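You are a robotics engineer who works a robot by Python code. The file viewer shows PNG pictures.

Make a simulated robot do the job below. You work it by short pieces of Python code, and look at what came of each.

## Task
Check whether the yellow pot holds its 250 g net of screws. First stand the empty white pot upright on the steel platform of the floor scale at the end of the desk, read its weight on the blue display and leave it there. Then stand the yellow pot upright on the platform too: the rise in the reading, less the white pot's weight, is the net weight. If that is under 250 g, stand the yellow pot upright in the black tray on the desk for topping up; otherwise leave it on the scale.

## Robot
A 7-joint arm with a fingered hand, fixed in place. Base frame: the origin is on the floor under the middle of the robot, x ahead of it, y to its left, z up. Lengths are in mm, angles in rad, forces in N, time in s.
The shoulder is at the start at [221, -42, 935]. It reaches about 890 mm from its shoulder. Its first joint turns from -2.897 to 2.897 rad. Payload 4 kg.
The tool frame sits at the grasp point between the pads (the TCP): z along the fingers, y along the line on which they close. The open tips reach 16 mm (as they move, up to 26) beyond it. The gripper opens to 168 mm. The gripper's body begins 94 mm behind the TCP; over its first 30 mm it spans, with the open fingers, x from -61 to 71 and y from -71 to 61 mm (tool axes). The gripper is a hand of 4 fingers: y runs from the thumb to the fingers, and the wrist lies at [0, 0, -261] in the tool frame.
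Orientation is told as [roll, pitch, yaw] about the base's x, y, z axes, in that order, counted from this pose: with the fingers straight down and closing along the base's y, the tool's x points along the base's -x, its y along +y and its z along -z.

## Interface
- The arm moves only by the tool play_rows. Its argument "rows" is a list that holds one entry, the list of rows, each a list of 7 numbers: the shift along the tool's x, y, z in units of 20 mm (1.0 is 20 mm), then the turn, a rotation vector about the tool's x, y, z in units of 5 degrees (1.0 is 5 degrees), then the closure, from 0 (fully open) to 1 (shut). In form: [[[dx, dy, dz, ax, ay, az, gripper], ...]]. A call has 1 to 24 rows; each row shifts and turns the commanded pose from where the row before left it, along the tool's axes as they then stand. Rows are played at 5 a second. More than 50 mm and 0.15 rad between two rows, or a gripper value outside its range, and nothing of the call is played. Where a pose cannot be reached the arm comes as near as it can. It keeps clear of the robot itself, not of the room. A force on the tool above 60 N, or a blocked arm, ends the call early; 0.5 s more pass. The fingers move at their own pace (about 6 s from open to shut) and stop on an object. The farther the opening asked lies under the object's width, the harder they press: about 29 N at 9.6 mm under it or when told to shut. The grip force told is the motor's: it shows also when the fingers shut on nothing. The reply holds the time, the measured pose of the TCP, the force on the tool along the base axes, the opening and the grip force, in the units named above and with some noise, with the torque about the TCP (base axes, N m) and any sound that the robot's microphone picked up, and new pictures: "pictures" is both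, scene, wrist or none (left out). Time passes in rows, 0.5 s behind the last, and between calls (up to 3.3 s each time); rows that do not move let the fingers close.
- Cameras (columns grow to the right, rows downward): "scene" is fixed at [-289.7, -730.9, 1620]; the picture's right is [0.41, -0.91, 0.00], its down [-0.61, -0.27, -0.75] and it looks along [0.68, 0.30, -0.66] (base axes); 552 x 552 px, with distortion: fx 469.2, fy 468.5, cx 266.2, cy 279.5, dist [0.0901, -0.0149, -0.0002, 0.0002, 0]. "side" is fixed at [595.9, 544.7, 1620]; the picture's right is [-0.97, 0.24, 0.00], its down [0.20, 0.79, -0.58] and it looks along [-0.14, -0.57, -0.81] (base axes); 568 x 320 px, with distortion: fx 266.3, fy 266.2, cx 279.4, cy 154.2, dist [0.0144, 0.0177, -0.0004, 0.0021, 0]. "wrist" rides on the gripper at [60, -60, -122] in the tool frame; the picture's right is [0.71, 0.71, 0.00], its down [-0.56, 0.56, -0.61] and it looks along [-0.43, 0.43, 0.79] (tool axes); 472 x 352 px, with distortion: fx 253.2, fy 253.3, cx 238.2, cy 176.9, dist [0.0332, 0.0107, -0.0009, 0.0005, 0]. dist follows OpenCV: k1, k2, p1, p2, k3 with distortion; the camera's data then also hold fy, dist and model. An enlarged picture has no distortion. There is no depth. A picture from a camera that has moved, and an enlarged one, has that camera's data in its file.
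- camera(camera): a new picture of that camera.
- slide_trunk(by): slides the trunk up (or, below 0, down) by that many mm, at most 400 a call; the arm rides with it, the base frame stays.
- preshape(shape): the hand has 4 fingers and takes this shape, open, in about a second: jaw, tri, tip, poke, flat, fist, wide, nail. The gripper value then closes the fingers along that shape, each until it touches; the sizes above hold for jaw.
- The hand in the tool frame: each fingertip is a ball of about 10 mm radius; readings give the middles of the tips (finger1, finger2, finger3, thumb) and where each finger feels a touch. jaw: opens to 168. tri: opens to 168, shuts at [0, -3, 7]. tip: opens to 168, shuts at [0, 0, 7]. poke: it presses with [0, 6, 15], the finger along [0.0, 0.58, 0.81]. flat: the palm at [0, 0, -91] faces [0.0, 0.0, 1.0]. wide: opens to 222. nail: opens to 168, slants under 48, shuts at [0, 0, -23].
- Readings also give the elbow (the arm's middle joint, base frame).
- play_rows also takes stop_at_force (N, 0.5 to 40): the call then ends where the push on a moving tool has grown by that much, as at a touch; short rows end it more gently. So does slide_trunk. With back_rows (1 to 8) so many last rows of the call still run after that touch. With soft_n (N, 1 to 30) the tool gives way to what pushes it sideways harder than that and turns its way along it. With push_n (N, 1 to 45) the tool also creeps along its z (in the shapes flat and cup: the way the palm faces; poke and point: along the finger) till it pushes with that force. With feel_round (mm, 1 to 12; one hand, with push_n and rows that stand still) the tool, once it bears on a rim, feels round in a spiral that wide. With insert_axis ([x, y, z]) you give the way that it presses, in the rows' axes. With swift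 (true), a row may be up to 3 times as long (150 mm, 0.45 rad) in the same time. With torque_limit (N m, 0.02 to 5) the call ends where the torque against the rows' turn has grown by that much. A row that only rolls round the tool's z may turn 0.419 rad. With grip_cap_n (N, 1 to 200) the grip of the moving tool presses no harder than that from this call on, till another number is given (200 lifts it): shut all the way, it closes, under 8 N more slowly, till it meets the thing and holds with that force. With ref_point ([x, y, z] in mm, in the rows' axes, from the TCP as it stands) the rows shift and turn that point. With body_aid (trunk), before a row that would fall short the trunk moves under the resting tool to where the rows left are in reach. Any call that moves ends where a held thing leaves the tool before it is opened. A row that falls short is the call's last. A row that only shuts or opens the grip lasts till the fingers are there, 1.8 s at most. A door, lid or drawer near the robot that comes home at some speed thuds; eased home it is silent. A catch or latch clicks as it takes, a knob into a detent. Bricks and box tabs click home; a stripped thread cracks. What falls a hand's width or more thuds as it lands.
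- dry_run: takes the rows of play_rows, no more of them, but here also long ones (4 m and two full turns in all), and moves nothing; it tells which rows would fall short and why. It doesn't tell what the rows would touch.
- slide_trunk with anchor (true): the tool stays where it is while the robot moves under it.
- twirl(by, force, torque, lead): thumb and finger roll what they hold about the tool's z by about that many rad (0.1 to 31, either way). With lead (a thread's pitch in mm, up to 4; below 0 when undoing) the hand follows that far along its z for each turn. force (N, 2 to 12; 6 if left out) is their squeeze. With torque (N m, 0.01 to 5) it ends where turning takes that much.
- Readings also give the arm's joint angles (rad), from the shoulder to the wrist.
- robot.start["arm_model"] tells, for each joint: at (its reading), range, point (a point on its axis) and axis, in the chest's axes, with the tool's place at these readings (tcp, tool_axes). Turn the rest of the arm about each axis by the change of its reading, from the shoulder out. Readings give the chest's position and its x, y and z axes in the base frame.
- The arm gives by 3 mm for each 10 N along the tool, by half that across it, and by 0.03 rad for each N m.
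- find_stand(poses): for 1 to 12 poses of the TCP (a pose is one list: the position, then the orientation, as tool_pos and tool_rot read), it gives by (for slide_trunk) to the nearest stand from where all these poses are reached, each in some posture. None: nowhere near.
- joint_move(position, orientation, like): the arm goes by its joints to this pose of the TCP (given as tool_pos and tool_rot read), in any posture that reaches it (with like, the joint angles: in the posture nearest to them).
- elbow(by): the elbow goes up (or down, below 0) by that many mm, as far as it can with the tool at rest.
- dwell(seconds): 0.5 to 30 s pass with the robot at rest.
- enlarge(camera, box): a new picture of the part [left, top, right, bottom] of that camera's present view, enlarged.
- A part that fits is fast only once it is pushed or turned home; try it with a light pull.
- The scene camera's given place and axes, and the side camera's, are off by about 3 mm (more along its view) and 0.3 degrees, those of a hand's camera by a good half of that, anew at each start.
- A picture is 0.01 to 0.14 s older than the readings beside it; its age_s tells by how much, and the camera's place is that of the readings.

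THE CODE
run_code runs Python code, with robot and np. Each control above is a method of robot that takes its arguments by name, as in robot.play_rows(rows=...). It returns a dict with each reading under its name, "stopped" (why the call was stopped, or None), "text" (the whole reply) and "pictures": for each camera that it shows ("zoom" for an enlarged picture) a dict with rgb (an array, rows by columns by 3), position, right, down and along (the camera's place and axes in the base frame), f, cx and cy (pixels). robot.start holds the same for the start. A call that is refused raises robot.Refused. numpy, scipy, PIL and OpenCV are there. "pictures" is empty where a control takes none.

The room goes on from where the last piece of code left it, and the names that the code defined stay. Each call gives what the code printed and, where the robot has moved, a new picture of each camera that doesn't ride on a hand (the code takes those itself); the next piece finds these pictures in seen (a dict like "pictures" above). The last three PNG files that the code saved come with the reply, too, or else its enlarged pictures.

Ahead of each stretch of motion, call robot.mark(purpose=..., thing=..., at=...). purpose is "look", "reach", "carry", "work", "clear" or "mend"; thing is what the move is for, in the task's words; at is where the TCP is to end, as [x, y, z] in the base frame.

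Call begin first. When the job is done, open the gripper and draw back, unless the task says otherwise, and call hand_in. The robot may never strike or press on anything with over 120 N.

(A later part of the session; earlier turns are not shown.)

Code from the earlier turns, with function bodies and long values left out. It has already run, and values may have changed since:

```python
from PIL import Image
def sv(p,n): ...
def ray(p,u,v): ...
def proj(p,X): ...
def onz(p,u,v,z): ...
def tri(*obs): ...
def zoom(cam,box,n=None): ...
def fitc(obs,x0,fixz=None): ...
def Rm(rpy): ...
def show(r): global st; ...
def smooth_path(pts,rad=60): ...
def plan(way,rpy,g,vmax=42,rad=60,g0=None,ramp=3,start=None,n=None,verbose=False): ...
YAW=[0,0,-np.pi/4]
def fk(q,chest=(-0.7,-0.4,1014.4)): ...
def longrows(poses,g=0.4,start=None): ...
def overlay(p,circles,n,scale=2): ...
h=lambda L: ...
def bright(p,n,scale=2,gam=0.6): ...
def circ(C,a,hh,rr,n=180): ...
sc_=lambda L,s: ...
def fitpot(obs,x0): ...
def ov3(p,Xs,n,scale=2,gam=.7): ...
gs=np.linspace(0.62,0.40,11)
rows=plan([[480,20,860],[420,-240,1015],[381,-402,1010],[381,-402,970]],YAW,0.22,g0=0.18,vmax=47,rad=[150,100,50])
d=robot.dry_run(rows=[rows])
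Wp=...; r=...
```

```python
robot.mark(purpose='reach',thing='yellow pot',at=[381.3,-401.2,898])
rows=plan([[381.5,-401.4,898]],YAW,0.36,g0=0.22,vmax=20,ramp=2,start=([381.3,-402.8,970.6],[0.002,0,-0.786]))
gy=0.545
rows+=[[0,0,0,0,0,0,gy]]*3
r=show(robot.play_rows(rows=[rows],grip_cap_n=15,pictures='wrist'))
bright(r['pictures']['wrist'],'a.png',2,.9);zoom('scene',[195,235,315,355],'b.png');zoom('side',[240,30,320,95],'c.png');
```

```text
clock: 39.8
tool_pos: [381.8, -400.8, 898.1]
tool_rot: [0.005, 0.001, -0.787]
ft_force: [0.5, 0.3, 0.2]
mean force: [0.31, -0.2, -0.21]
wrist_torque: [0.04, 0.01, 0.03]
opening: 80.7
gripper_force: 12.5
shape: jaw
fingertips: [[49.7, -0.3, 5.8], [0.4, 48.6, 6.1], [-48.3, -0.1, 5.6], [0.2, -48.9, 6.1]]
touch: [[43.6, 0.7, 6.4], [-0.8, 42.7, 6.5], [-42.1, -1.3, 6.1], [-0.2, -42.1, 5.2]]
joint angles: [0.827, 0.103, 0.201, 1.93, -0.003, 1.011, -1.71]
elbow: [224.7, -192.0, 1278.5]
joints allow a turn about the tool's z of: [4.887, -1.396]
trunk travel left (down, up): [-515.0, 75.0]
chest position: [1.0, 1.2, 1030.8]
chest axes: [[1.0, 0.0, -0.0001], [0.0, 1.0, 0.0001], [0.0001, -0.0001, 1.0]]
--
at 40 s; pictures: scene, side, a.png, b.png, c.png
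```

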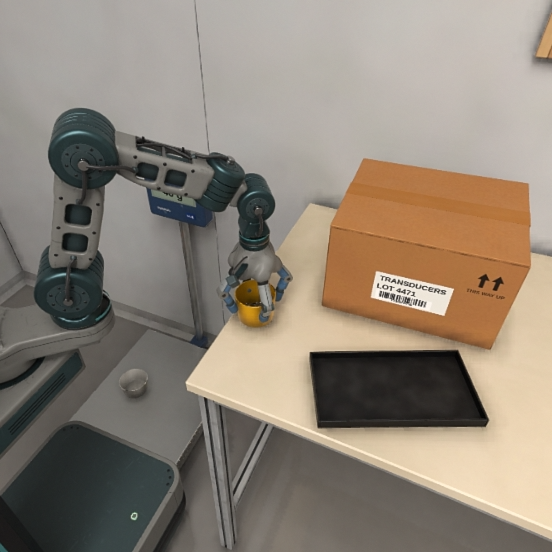

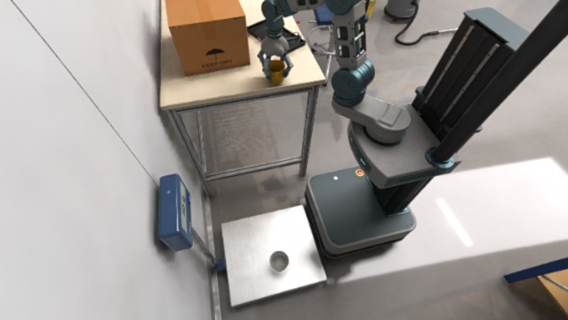

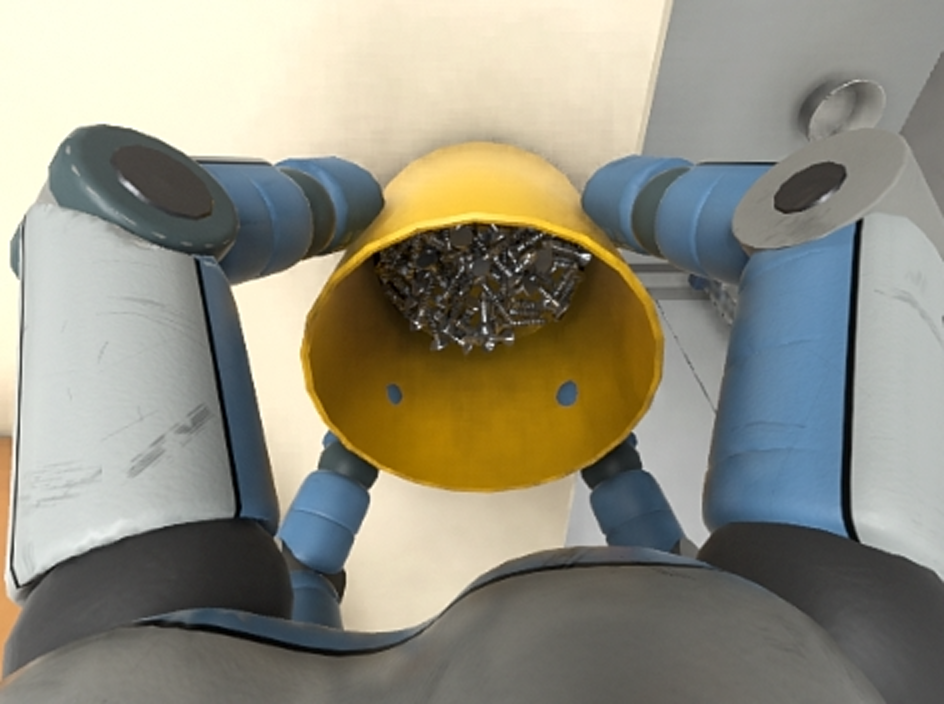

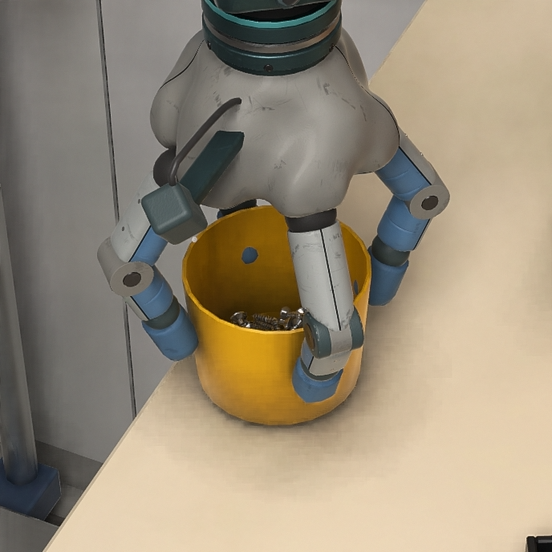

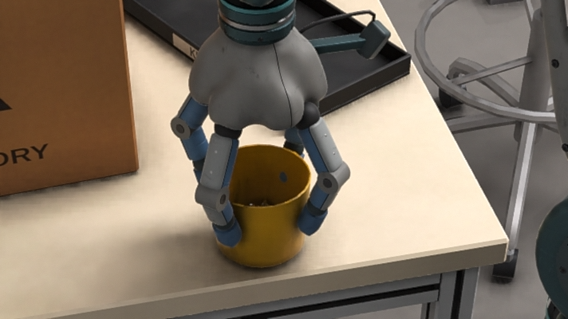

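```python
robot.mark(purpose='carry',thing='yellow pot',at=[510,10,130])
rows=plan([[382,-400,932]],YAW,gy,vmax=14,ramp=2)
r=show(robot.play_rows(rows=[rows],pictures='wrist'));bright(r['pictures']['wrist'],'a.png',2,.9)
if r['stopped'] is None and abs(r['opening']-80.7)<1.5 and r['gripper_force']>10 and r['ft_force'][2]<-1:
    rows=plan([[384,-390,950],[440,-200,945],[505,-10,740],[510,10,560]],YAW,gy,vmax=40,rad=[20,90,120])
    print(len(rows)); d=robot.dry_run(rows=[rows]); print(d['text'])
    if len(rows)<=24 and d['text'].startswith('every'):
        r=show(robot.play_rows(rows=[rows],pictures='wrist'));bright(r['pictures']['wrist'],'b.png',2,.8)
```

```text
clock: 41.2
tool_pos: [382.6, -401.0, 932.5]
tool_rot: [-0.004, -0.003, -0.781]
ft_force: [-0.9, 0.0, -1.7]
wrist_torque: [-0.05, -0.02, -0.02]
opening: 80.7
gripper_force: 11.9
shape: jaw
fingertips: [[49.7, -0.3, 5.8], [0.4, 48.6, 6.1], [-48.3, -0.1, 5.6], [0.2, -48.9, 6.1]]
touch: [[43.4, 1.4, 6.5], [-0.1, 42.0, 5.6], [-42.4, -1.2, 6.4], [0.1, -41.5, 4.9]]
joint angles: [0.826, 0.096, 0.147, 1.871, 0.007, 1.122, -1.717]
elbow: [218.6, -179.7, 1284.4]
joints allow a turn about the tool's z of: [4.887, -1.396]
trunk travel left (down, up): [-515.0, 75.0]
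chest position: [0.9, 1.2, 1030.8]
chest axes: [[1.0, 0.0, 0.0], [0.0, 1.0, 0.0001], [0.0, -0.0001, 1.0]]
--
20
every row is in reach
fingertips at the last pose, as now bent (base frame): [[472.0, 46.0, 554.0], [542.0, 46.0, 554.0], [542.0, -24.0, 554.0], [473.0, -24.0, 554.0]]
clock: 45.7
tool_pos: [507.6, 10.8, 559.9]
tool_rot: [-0.004, -0.001, -0.781]
ft_force: [0.2, -0.2, -1.4]
wrist_torque: [0.03, 0.02, -0.02]
opening: 80.4
gripper_force: 11.1
shape: jaw
fingertips: [[49.7, -0.3, 5.8], [0.4, 48.6, 6.1], [-48.3, -0.1, 5.6], [0.2, -48.9, 6.1]]
touch: [[42.5, 1.1, 5.7], [-0.2, 41.8, 5.8], [-42.5, -1.1, 6.5], [0.7, -41.6, 6.4]]
joint angles: [0.009, -0.058, 1.141, 2.025, 0.003, -0.021, -0.738]
elbow: [479.2, 12.2, 1109.9]
joints allow a turn about the tool's z of: [4.014, -2.443]
trunk travel left (down, up): [-515.0, 75.0]
chest position: [0.9, 1.4, 1030.8]
chest axes: [[1.0, 0.0, 0.0], [0.0, 1.0, 0.0], [0.0, 0.0, 1.0]]
--
at 46 s; pictures: scene, side, a.png, b.png
```

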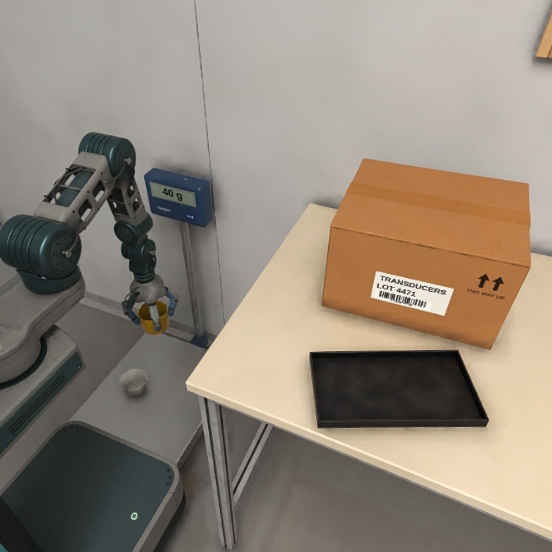

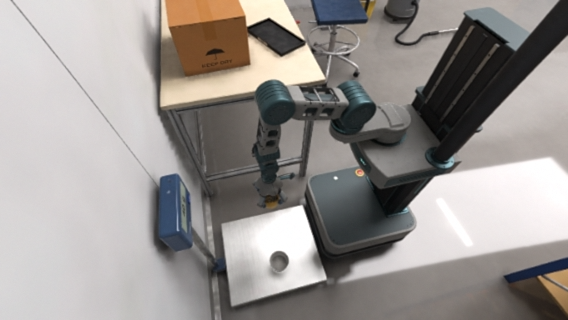

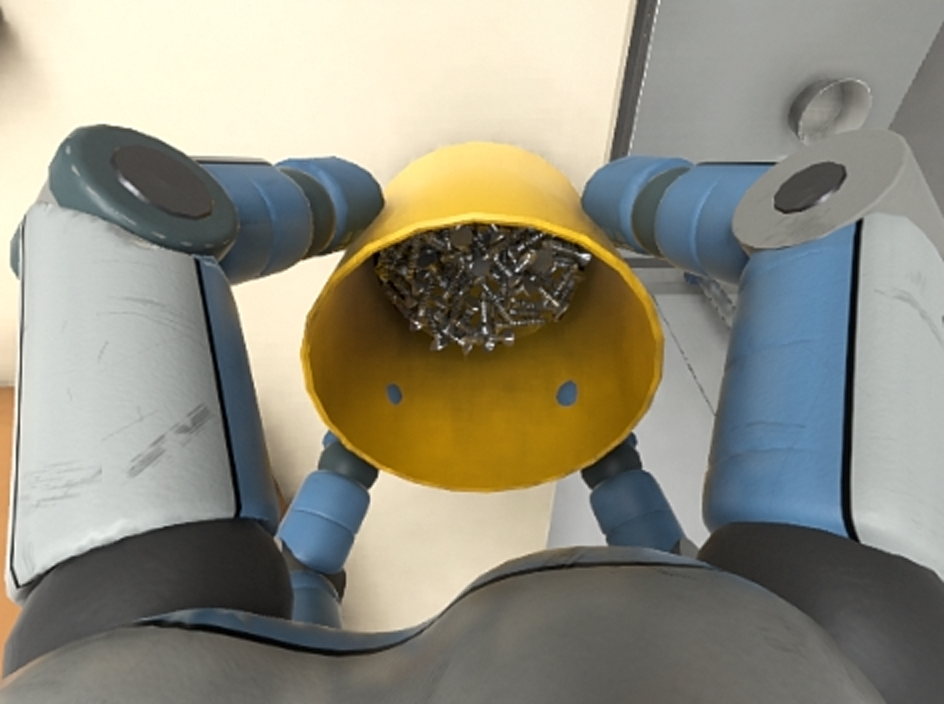

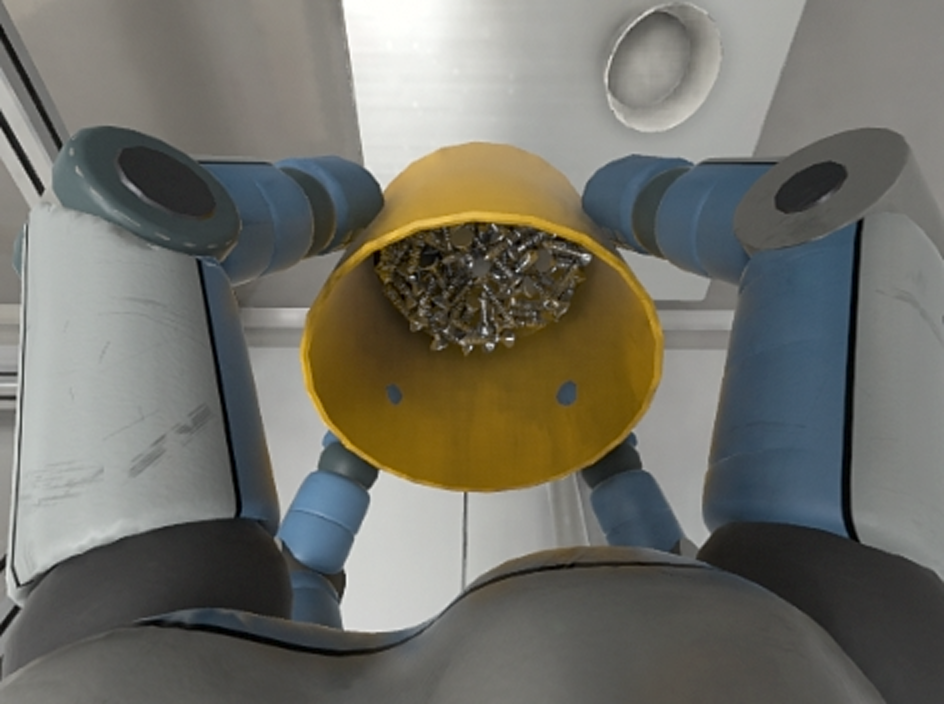

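```python
r=show(robot.slide_trunk(by=-400))
bright(robot.camera(camera='wrist')['pictures']['wrist'],'a.png',2,.8);Z1=zoom('scene',[105,340,215,450],'b.png');Z2=zoom('side',[220,190,340,290],'c.png')
```

```text
clock: 51.5
tool_pos: [507.2, 12.0, 160.0]
tool_rot: [-0.004, -0.001, -0.781]
ft_force: [-0.3, 0.0, -2.3]
wrist_torque: [0.0, -0.03, -0.01]
opening: 80.4
gripper_force: 11.7
shape: jaw
fingertips: [[49.7, -0.3, 5.8], [0.4, 48.6, 6.1], [-48.3, -0.1, 5.6], [0.2, -48.9, 6.1]]
touch: [[42.8, 0.9, 5.7], [-0.3, 42.2, 6.0], [-41.7, -0.9, 6.7], [-0.3, -42.5, 6.3]]
joint angles: [0.012, -0.065, 1.141, 2.025, 0.003, -0.023, -0.737]
elbow: [479.4, 12.2, 704.9]
trunk travel left (down, up): [-115.0, 475.0]
chest position: [0.5, -0.3, 632.3]
chest axes: [[1.0, 0.0, -0.0001], [0.0, 1.0, -0.0001], [0.0001, 0.0001, 1.0]]
--
at 52 s; pictures: scene, side, a.png, b.png, c.png
```

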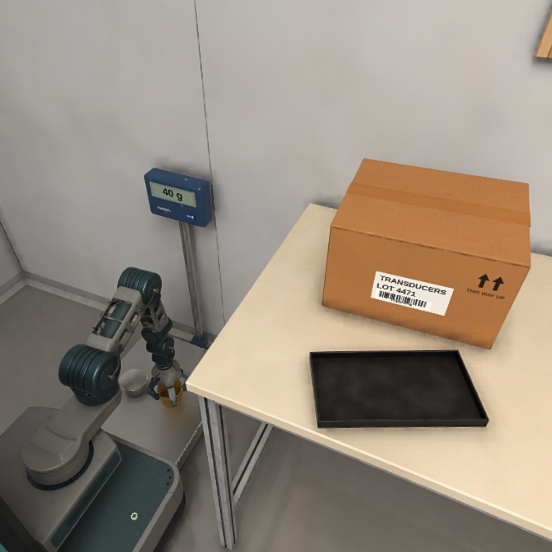

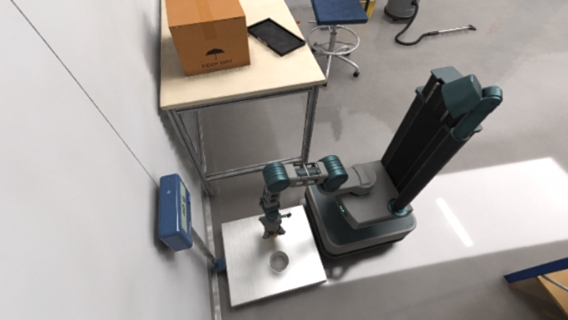

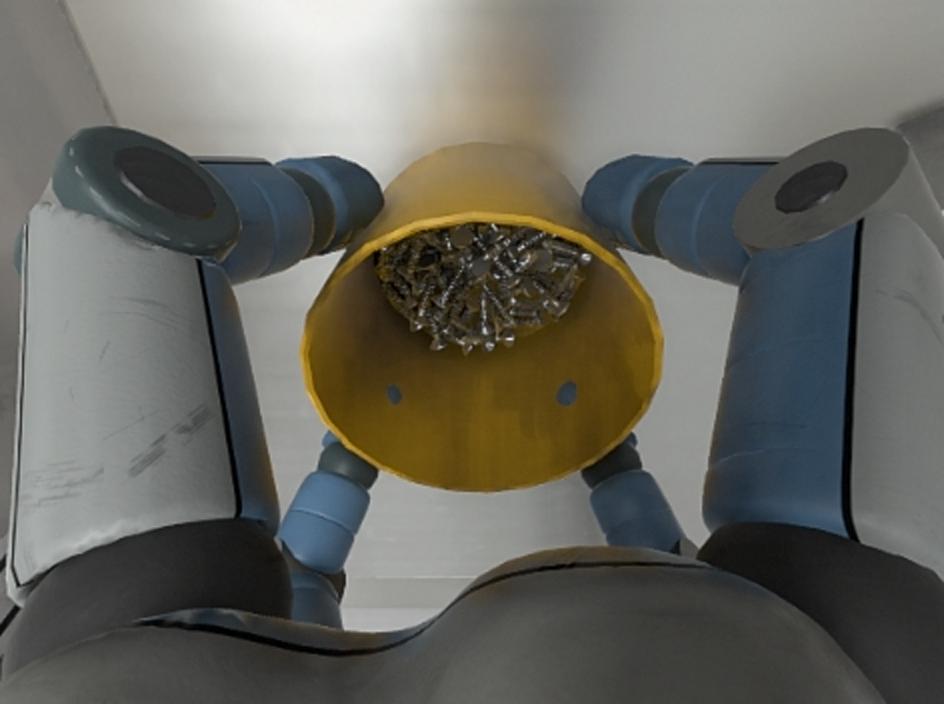

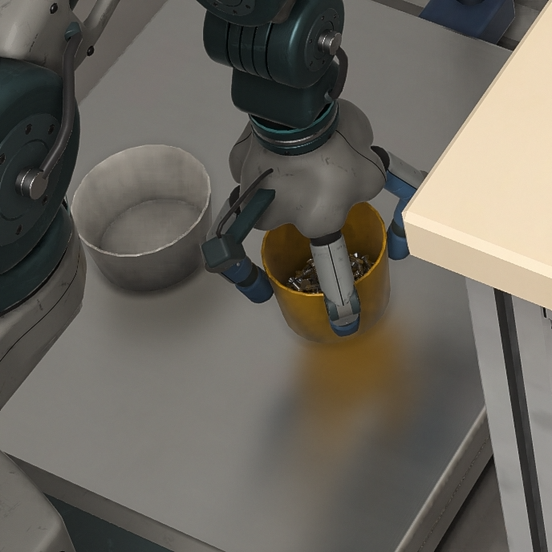

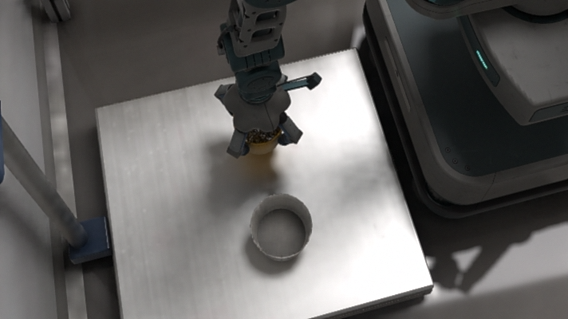

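```python
rows=[[0,0,d/20,0,0,0,gy] for d in [5,5,5,4,3]+[1.5]*14]
r=show(robot.play_rows(rows=[rows],stop_at_force=2.5,pictures='wrist'))
bright(r['pictures']['wrist'],'a.png',1.5,.8);zoom('scene',[135,160,220,235],'c.png');
```

```text
clock: 54.8
tool_pos: [507.3, 10.4, 127.4]
tool_rot: [-0.004, -0.001, -0.781]
ft_force: [0.1, 0.2, -0.6]
wrist_torque: [0.04, 0.01, -0.01]
opening: 80.4
gripper_force: 12.5
shape: jaw
fingertips: [[49.7, -0.3, 5.8], [0.4, 48.6, 6.1], [-48.3, -0.1, 5.6], [0.2, -48.9, 6.1]]
touch: [[42.9, 0.9, 6.4], [0.1, 42.5, 6.5], [-42.3, -1.3, 6.0], [-0.3, -41.7, 5.0]]
joint angles: [0.014, -0.065, 1.264, 1.93, 0.002, -0.051, -0.737]
elbow: [485.1, 12.5, 676.2]
joints allow a turn about the tool's z of: [4.014, -2.443]
trunk travel left (down, up): [-116.0, 474.0]
chest position: [0.5, -0.3, 632.2]
chest axes: [[1.0, 0.0, -0.0001], [0.0, 1.0, -0.0001], [0.0001, 0.0001, 1.0]]
stopped in row 14: the force on the tool changed by as much as was asked; the commanded pose now lies on the row's line, as far along as the tool got
--
at 55 s; pictures: scene, side, a.png, c.png
```

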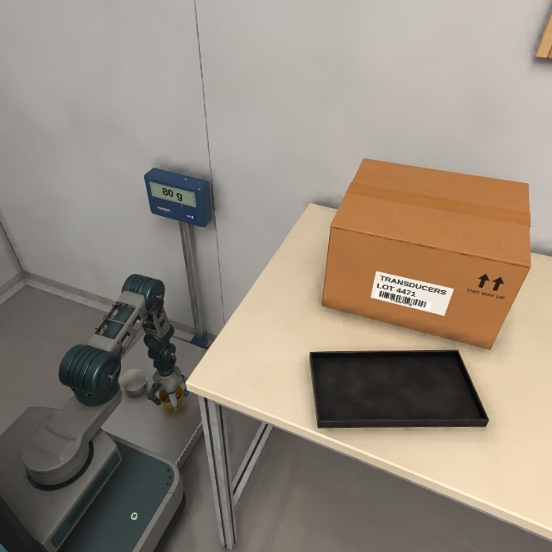

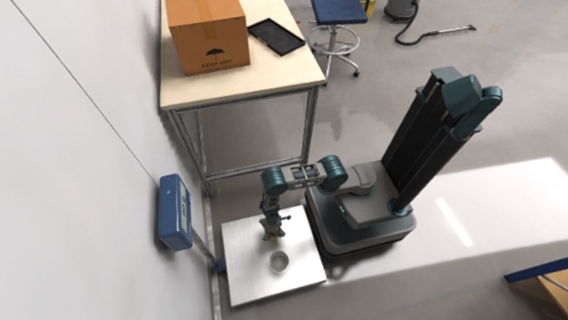

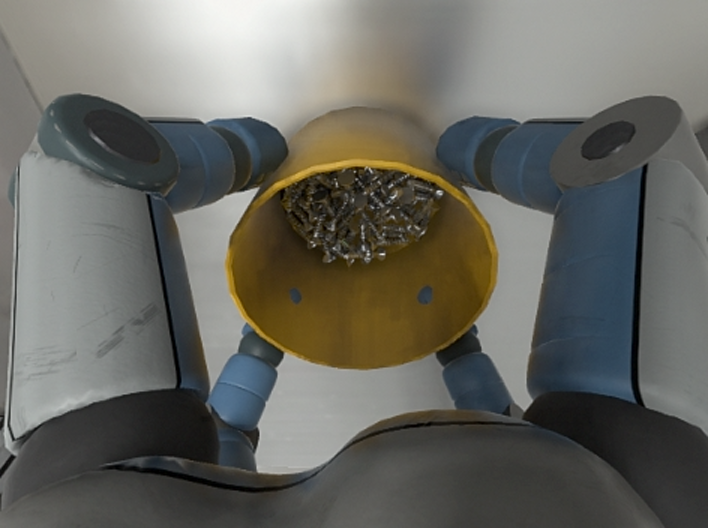

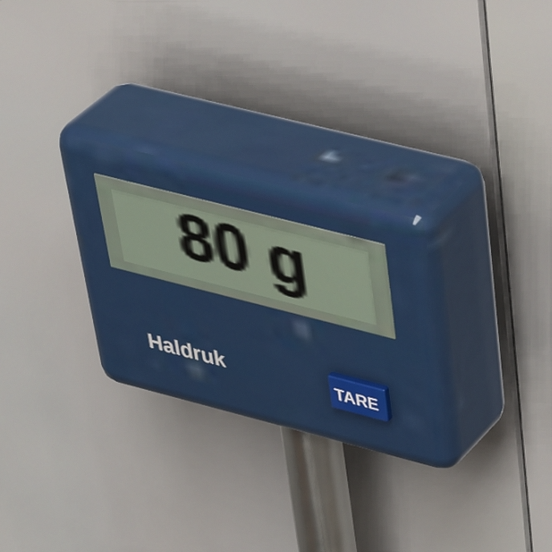

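```python
robot.mark(purpose='clear',thing='yellow pot',at=[507.3,10.4,127])
rows=[[0,0,0,0,0,0,g] for g in (0.51,0.48,0.27)]
r=show(robot.play_rows(rows=[rows]))
D1=zoom('scene',[135,160,220,235])
r=show(robot.dwell(seconds=2))
D2=zoom('scene',[135,160,220,235])
Image.fromarray(np.hstack([D1['rgb'],D2['rgb']]).astype(np.uint8)).save('c.png')
Wp=robot.camera(camera='wrist')['pictures']['wrist'];bright(Wp,'a.png',2,.8);Z1=zoom('scene',[105,340,215,450],'b.png')
```

```text
clock: 56.4
tool_pos: [507.3, 10.4, 127.4]
tool_rot: [-0.004, -0.001, -0.781]
ft_force: [0.5, 0.0, 0.2]
mean force: [-0.11, -0.02, 0.08]
wrist_torque: [-0.01, 0.01, -0.03]
opening: 120.4
gripper_force: 0.0
shape: jaw
fingertips: [[70.6, -0.5, 6.6], [-0.1, 70.7, 5.8], [-70.3, 0.3, 6.3], [-0.3, -70.9, 5.5]]
joint angles: [0.014, -0.065, 1.264, 1.929, 0.003, -0.049, -0.737]
elbow: [487.1, 10.1, 676.3]
joints allow a turn about the tool's z of: [4.014, -2.443]
trunk travel left (down, up): [-116.0, 474.0]
chest position: [0.4, -0.3, 632.2]
chest axes: [[1.0, 0.0, -0.0001], [0.0, 1.0, -0.0001], [0.0001, 0.0001, 1.0]]
--
clock: 58.4
tool_pos: [507.3, 10.4, 127.4]
tool_rot: [-0.004, -0.001, -0.781]
ft_force: [0.1, 0.2, -0.9]
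mean force: [0.04, -0.07, 0.04]
wrist_torque: [0.0, -0.03, 0.01]
opening: 120.4
gripper_force: 0.1
shape: jaw
fingertips: [[70.6, -0.5, 6.6], [-0.1, 70.7, 5.8], [-70.3, 0.3, 6.3], [-0.3, -70.9, 5.5]]
joint angles: [0.014, -0.065, 1.264, 1.929, 0.003, -0.049, -0.737]
elbow: [487.1, 10.1, 676.3]
trunk travel left (down, up): [-116.0, 474.0]
chest position: [0.4, -0.3, 632.2]
chest axes: [[1.0, 0.0, -0.0001], [0.0, 1.0, -0.0001], [0.0001, 0.0001, 1.0]]
--
at 58 s; pictures: scene, side, c.png, a.png, b.png
```

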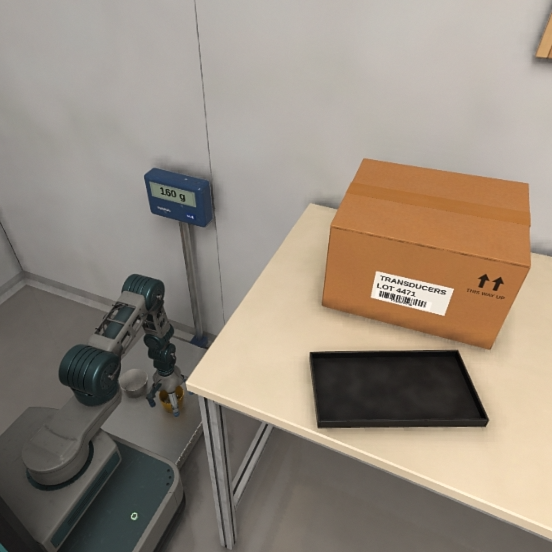

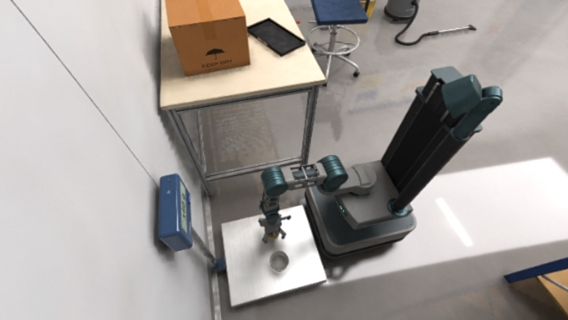

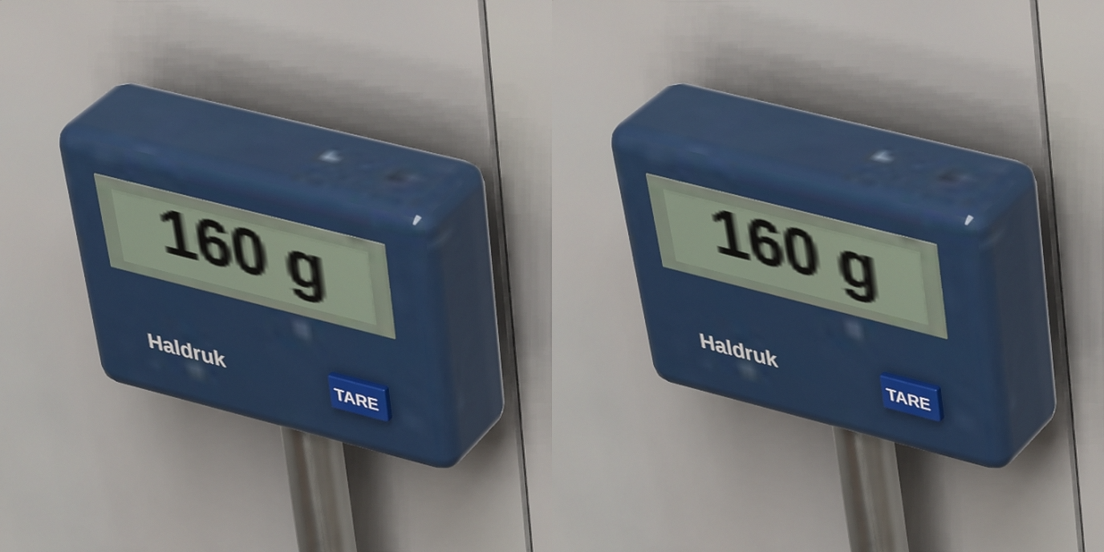

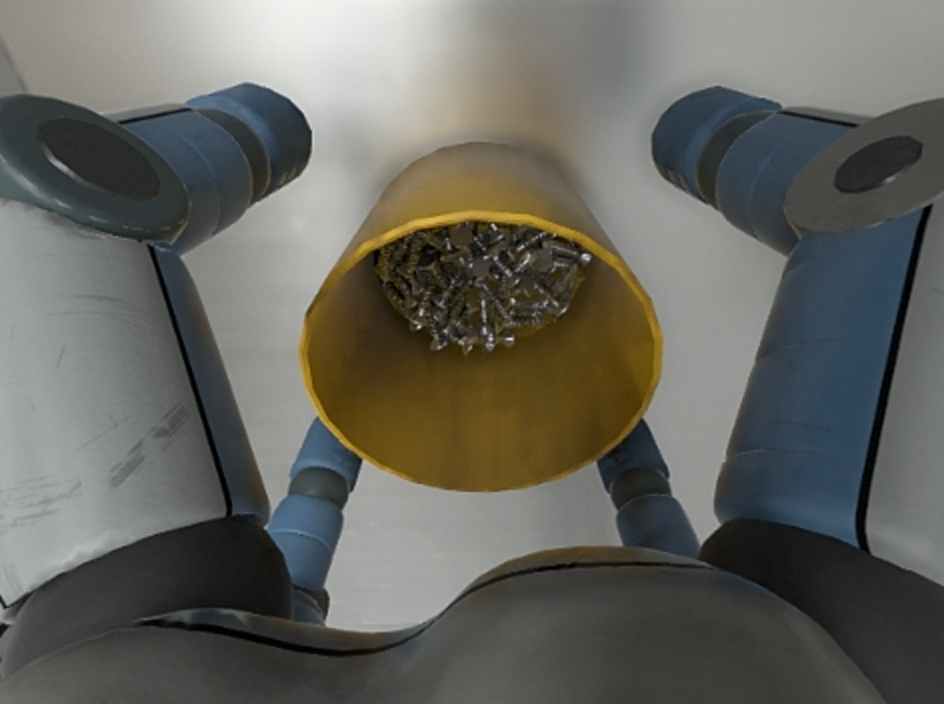

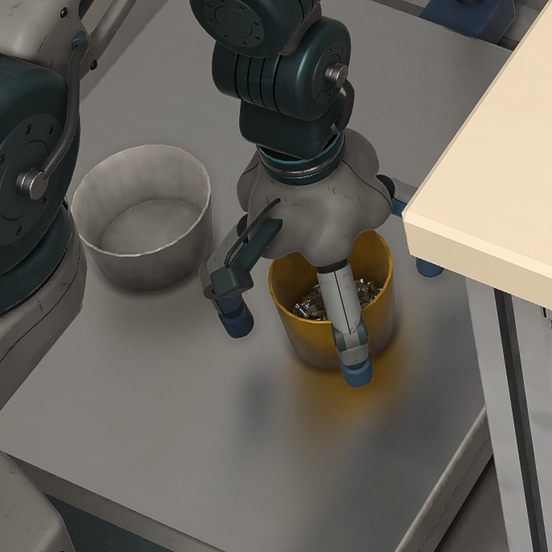

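```python
robot.mark(purpose='reach',thing='yellow pot',at=[507.3,10.4,127.4])
r=show(robot.play_rows(rows=[[[0,0,0,0,0,0,gy]]*3],grip_cap_n=15,pictures='wrist'))
bright(r['pictures']['wrist'],'a.png',1.5,.8)
T1=zoom('scene',[295,290,505,500],'b.png');T2=zoom('side',[238,10,314,62]);bright(T2,'c.png',2,.7)
```

```text
clock: 60.5
tool_pos: [507.3, 10.4, 127.1]
tool_rot: [-0.004, -0.001, -0.781]
ft_force: [-0.2, 0.2, -0.6]
mean force: [-0.02, -0.05, 0.2]
wrist_torque: [0.03, -0.04, -0.03]
opening: 80.3
gripper_force: 11.1
shape: jaw
fingertips: [[48.6, 0.5, 5.7], [-0.4, 47.9, 6.3], [-49.3, -0.2, 6.1], [0.3, -49.1, 5.9]]
touch: [[42.5, 1.5, 6.0], [-0.2, 41.9, 5.7], [-41.5, -1.3, 6.3], [-0.2, -41.9, 6.0]]
joint angles: [0.014, -0.065, 1.265, 1.929, 0.002, -0.051, -0.737]
elbow: [487.1, 10.1, 676.3]
joints allow a turn about the tool's z of: [4.014, -2.443]
trunk travel left (down, up): [-116.0, 474.0]
chest position: [0.5, -0.3, 632.2]
chest axes: [[1.0, 0.0, -0.0001], [0.0, 1.0, -0.0001], [0.0001, 0.0001, 1.0]]
--
at 61 s; pictures: scene, side, a.png, b.png, c.png
```

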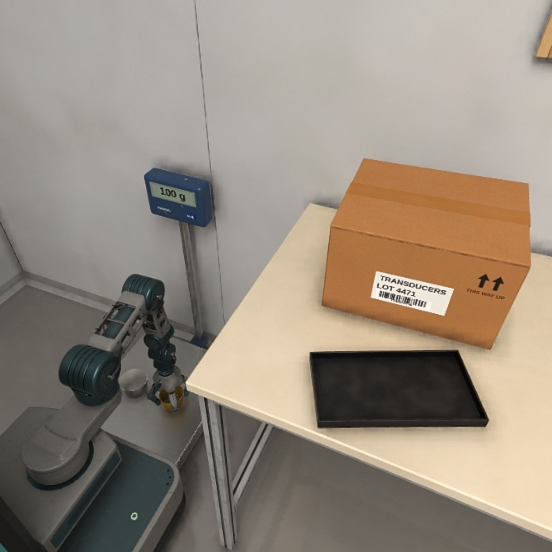

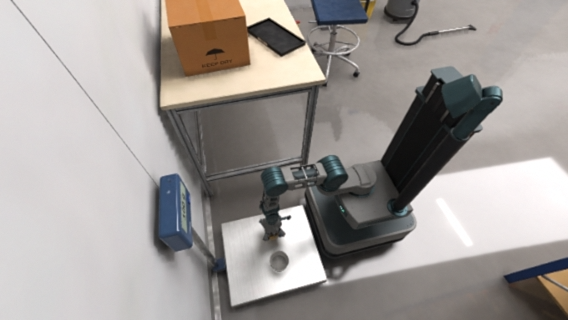

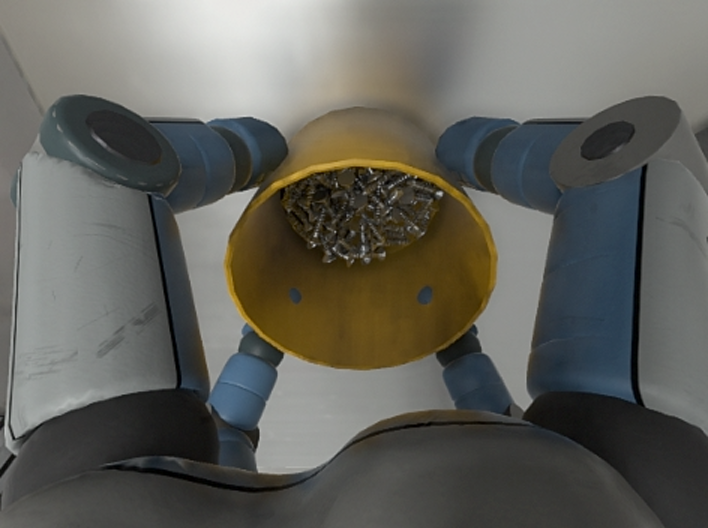

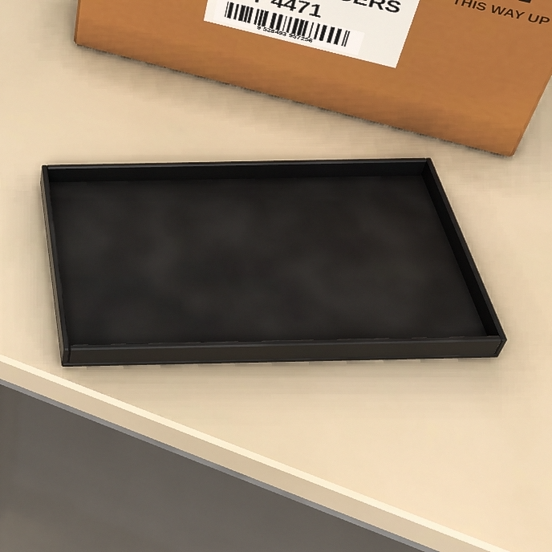

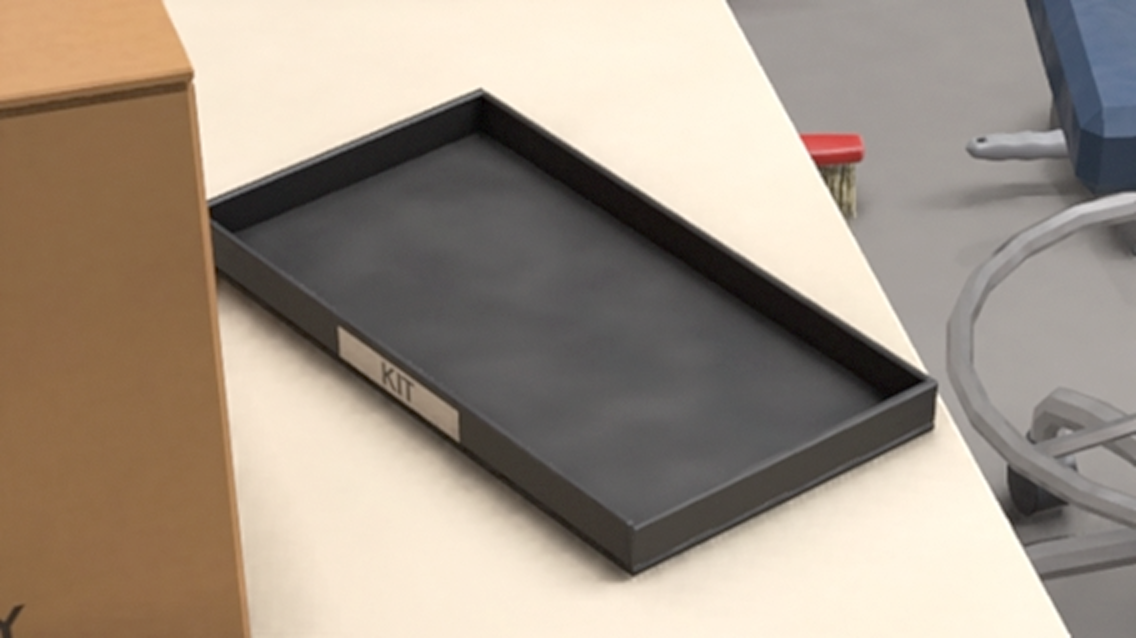

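```python
tc=[tri((T1,42,166),(T2,632/2,529/2)),tri((T1,430,158),(T2,200/2,208/2)),tri((T1,506,341),(T2,482/2,89/2)),tri((T1,62,348),(T2,938/2,382/2))]
print(tc); tc=np.array([t[0] for t in tc])
m=(tc[0]+tc[3])/2; d=(tc[1]+tc[2])/2-m; d/=np.linalg.norm(d); td=d
robot.mark(purpose='carry',thing='yellow pot',at=[274,-652,902])
r=show(robot.slide_trunk(by=400))
bright(robot.camera(camera='wrist')['pictures']['wrist'],'a.png',1.5,.8)
for s_ in (60,65,70,75,80,90):
    P=(m+td*s_).round(0)[:2].tolist()
    print(s_,P,robot.dry_run(rows=[longrows([([440,-200,950],YAW),(P+[945],YAW),(P+[900],YAW),(P+[955],YAW)],gy)])['text'].split('\n')[0])
```

```text
[(array([ 314.9, -558.1,  866.4]), [1.8, 1.8]), (array([ 438.6, -828.3,  868.8]), [4.7, 4.7]), (array([ 298.5, -897.9,  866. ]), [2.9, 2.9]), (array([ 171.1, -624.6,  867.1]), [2.1, 2.1])]
clock: 65.6
tool_pos: [507.7, 11.5, 527.7]
tool_rot: [-0.005, 0.001, -0.783]
ft_force: [0.0, -0.2, -1.9]
wrist_torque: [0.01, 0.0, -0.01]
opening: 79.9
gripper_force: 11.8
shape: jaw
fingertips: [[48.6, 0.5, 5.7], [-0.4, 47.9, 6.3], [-49.3, -0.2, 6.1], [0.3, -49.1, 5.9]]
touch: [[43.0, 0.6, 5.6], [-0.7, 41.9, 6.2], [-41.7, -0.2, 5.8], [-0.3, -42.1, 6.5]]
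joint angles: [-0.023, -0.009, 1.269, 1.925, 0.003, -0.051, -0.757]
elbow: [486.5, 12.0, 1076.1]
trunk travel left (down, up): [-516.0, 74.0]
chest position: [0.3, 0.4, 1032.6]
chest axes: [[1.0, 0.0, -0.0001], [0.0, 1.0, 0.0003], [0.0001, -0.0003, 1.0]]
--
60 [268.0, -646.0] every row is in reach
65 [270.0, -650.0] every row is in reach
70 [272.0, -655.0] every row is in reach
75 [274.0, -659.0] would fall short: row 4 (row 4: the arm can't take that pose from this posture; short by 9.0 mm and 0.0 rad; the last pose is in reach with the trunk moved by 50.0 mm; with body_aid the robot looks for a place from which the rows are in reach)
80 [277.0, -664.0] would fall short: row 2, 4 (row 2: the arm can't take that pose from this posture; short by 9.0 mm and 0.0 rad; the last pose is in reach with the trunk moved by 50.0 mm; with body_aid the robot looks for a place from which the rows are in reach)
90 [281.0, -673.0] would fall short: row 2, 3, 4 (row 2: the arm can't take that pose from this posture; short by 21.0 mm and 0.0 rad; no clear posture reaches the last pose from here; it does with the tool turned by [-0.192, -0.192, 0.0] rad about the base axes; with body_aid the robot looks for a place from which the rows are in reach)
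at 66 s; pictures: scene, side, a.png
```

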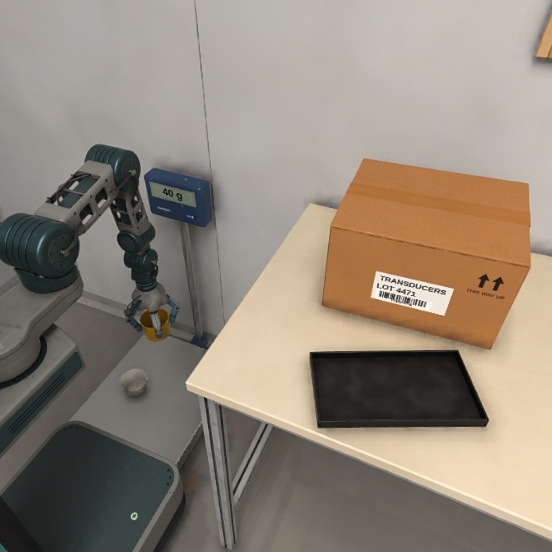

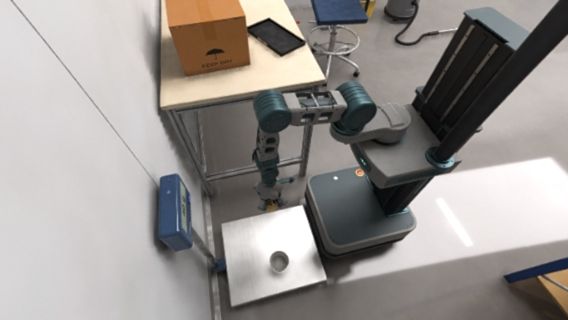

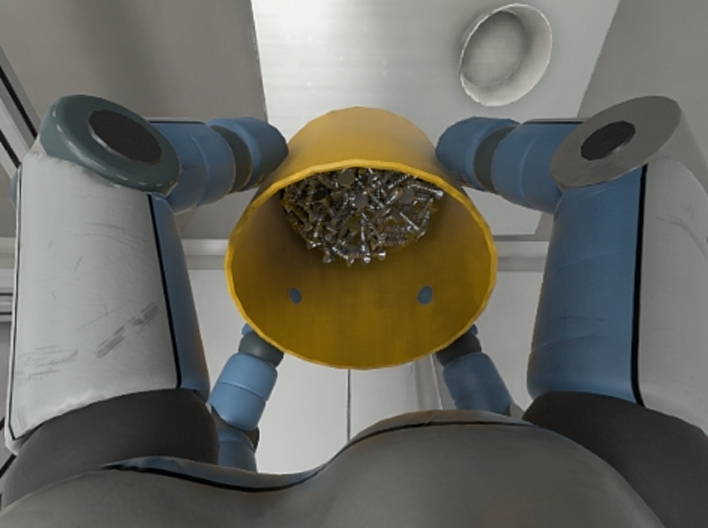

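```python
robot.mark(purpose='carry',thing='yellow pot',at=[271,-651,902])
r=show(robot.slide_trunk(by=60))
rows=plan([[495,-30,780],[430,-215,965],[271,-651,945]],YAW,gy,vmax=42,rad=[100,90],ramp=3.5)
print(len(rows)); d=robot.dry_run(rows=[rows]); print(d['text'])
if len(rows)<=24 and d['text'].startswith('every') and abs(r['opening']-80.3)<1.5:
    r=show(robot.play_rows(rows=[rows],pictures='wrist'));Wp=r['pictures']['wrist']
    p=r['tool_pos'];Xs=[circ(np.array([p[0],p[1],850.]),np.array([0,0,1.]),0,40,40)]+[np.linspace(tc[i],tc[(i+1)%4],30) for i in range(4)]
    ov3(Wp,Xs,'a.png',2,.8);ov3(zoom('scene',[280,290,440,450]),Xs,'b.png',1.4,.8);ov3(zoom('side',[238,0,328,66]),Xs,'c.png',2,.8)
```

```text
clock: 66.9
tool_pos: [507.1, 11.3, 588.2]
tool_rot: [-0.004, -0.001, -0.782]
ft_force: [-0.5, 0.0, -1.7]
wrist_torque: [0.01, 0.02, 0.0]
opening: 79.9
gripper_force: 11.0
shape: jaw
fingertips: [[48.6, 0.5, 5.7], [-0.4, 47.9, 6.3], [-49.3, -0.2, 6.1], [0.3, -49.1, 5.9]]
touch: [[43.2, 1.0, 6.5], [0.9, 42.3, 5.8], [-42.6, -1.1, 6.3], [-0.3, -42.8, 6.4]]
joint angles: [0.075, -0.162, 1.265, 1.925, 0.003, -0.047, -0.702]
elbow: [486.0, 8.9, 1133.0]
trunk travel left (down, up): [-576.0, 14.0]
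chest position: [-0.3, 0.3, 1091.4]
chest axes: [[1.0, 0.0, -0.0001], [0.0, 1.0, -0.0002], [0.0001, 0.0002, 1.0]]
--
25
Traceback (most recent call last):
  File "code26", line 5, in <module>
    print(len(rows)); d=robot.dry_run(rows=[rows]); print(d['text'])
                        ~~~~~~~~~~~~~^^^^^^^^^^^^^
Refused: the rows must be a list of 1 to 24 entries
at 67 s; pictures: scene, side
```

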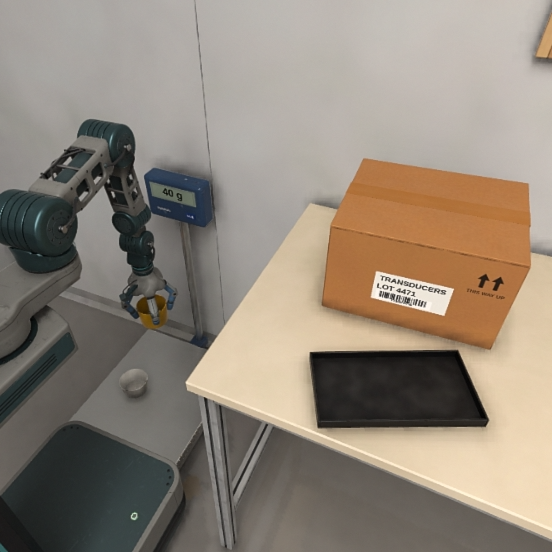

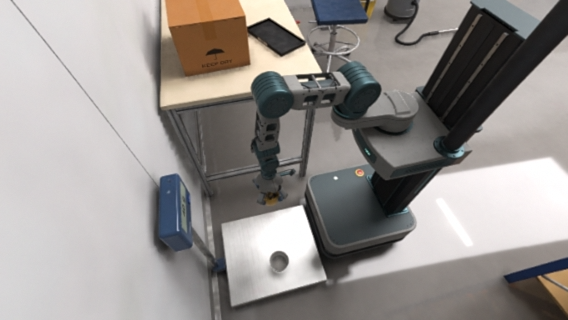

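```python
rows=plan([[495,-30,780],[430,-215,965],[271,-651,945]],YAW,gy,n=24,rad=[100,90],ramp=3.5)
d=robot.dry_run(rows=[rows]); print(max(np.linalg.norm(x[:3])*20 for x in rows),d['text'])
if d['text'].startswith('every'):
    robot.mark(purpose='carry',thing='yellow pot',at=[271,-651,902])
    r=show(robot.play_rows(rows=[rows],pictures='wrist'));Wp=r['pictures']['wrist']
    p=r['tool_pos'];Xs=[circ(np.array([p[0],p[1],850.]),np.array([0,0,1.]),0,40,40)]+[np.linspace(tc[i],tc[(i+1)%4],30) for i in range(4)]
    ov3(Wp,Xs,'a.png',2,.8);ov3(zoom('scene',[280,290,440,450]),Xs,'b.png',1.4,.8);ov3(zoom('side',[238,0,328,66]),Xs,'c.png',2,.8)
```

```text
43.77167604594949 every row is in reach
fingertips at the last pose, as now bent (base frame): [[234.0, -616.0, 937.0], [303.0, -617.0, 937.0], [304.0, -686.0, 937.0], [234.0, -686.0, 937.0]]
clock: 72.1
tool_pos: [269.4, -650.8, 943.5]
tool_rot: [0.002, 0.001, -0.786]
ft_force: [-0.4, 0.3, -1.7]
wrist_torque: [0.0, 0.0, 0.01]
opening: 79.9
gripper_force: 11.8
shape: jaw
fingertips: [[48.6, 0.5, 5.7], [-0.4, 47.9, 6.3], [-49.3, -0.2, 6.1], [0.3, -49.1, 5.9]]
touch: [[42.7, 1.2, 6.0], [-0.1, 42.7, 6.5], [-41.9, -1.4, 6.7], [-0.1, -42.5, 6.0]]
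joint angles: [1.204, 0.075, 0.918, 0.84, -0.003, 1.384, -2.058]
elbow: [185.4, -377.4, 1222.1]
joints allow a turn about the tool's z of: [5.76, -1.571]
trunk travel left (down, up): [-576.0, 14.0]
chest position: [-0.2, 0.0, 1090.9]
chest axes: [[1.0, 0.0, -0.0002], [0.0, 1.0, 0.0001], [0.0002, -0.0001, 1.0]]
--
at 72 s; pictures: scene, side, a.png, b.png, c.png
```

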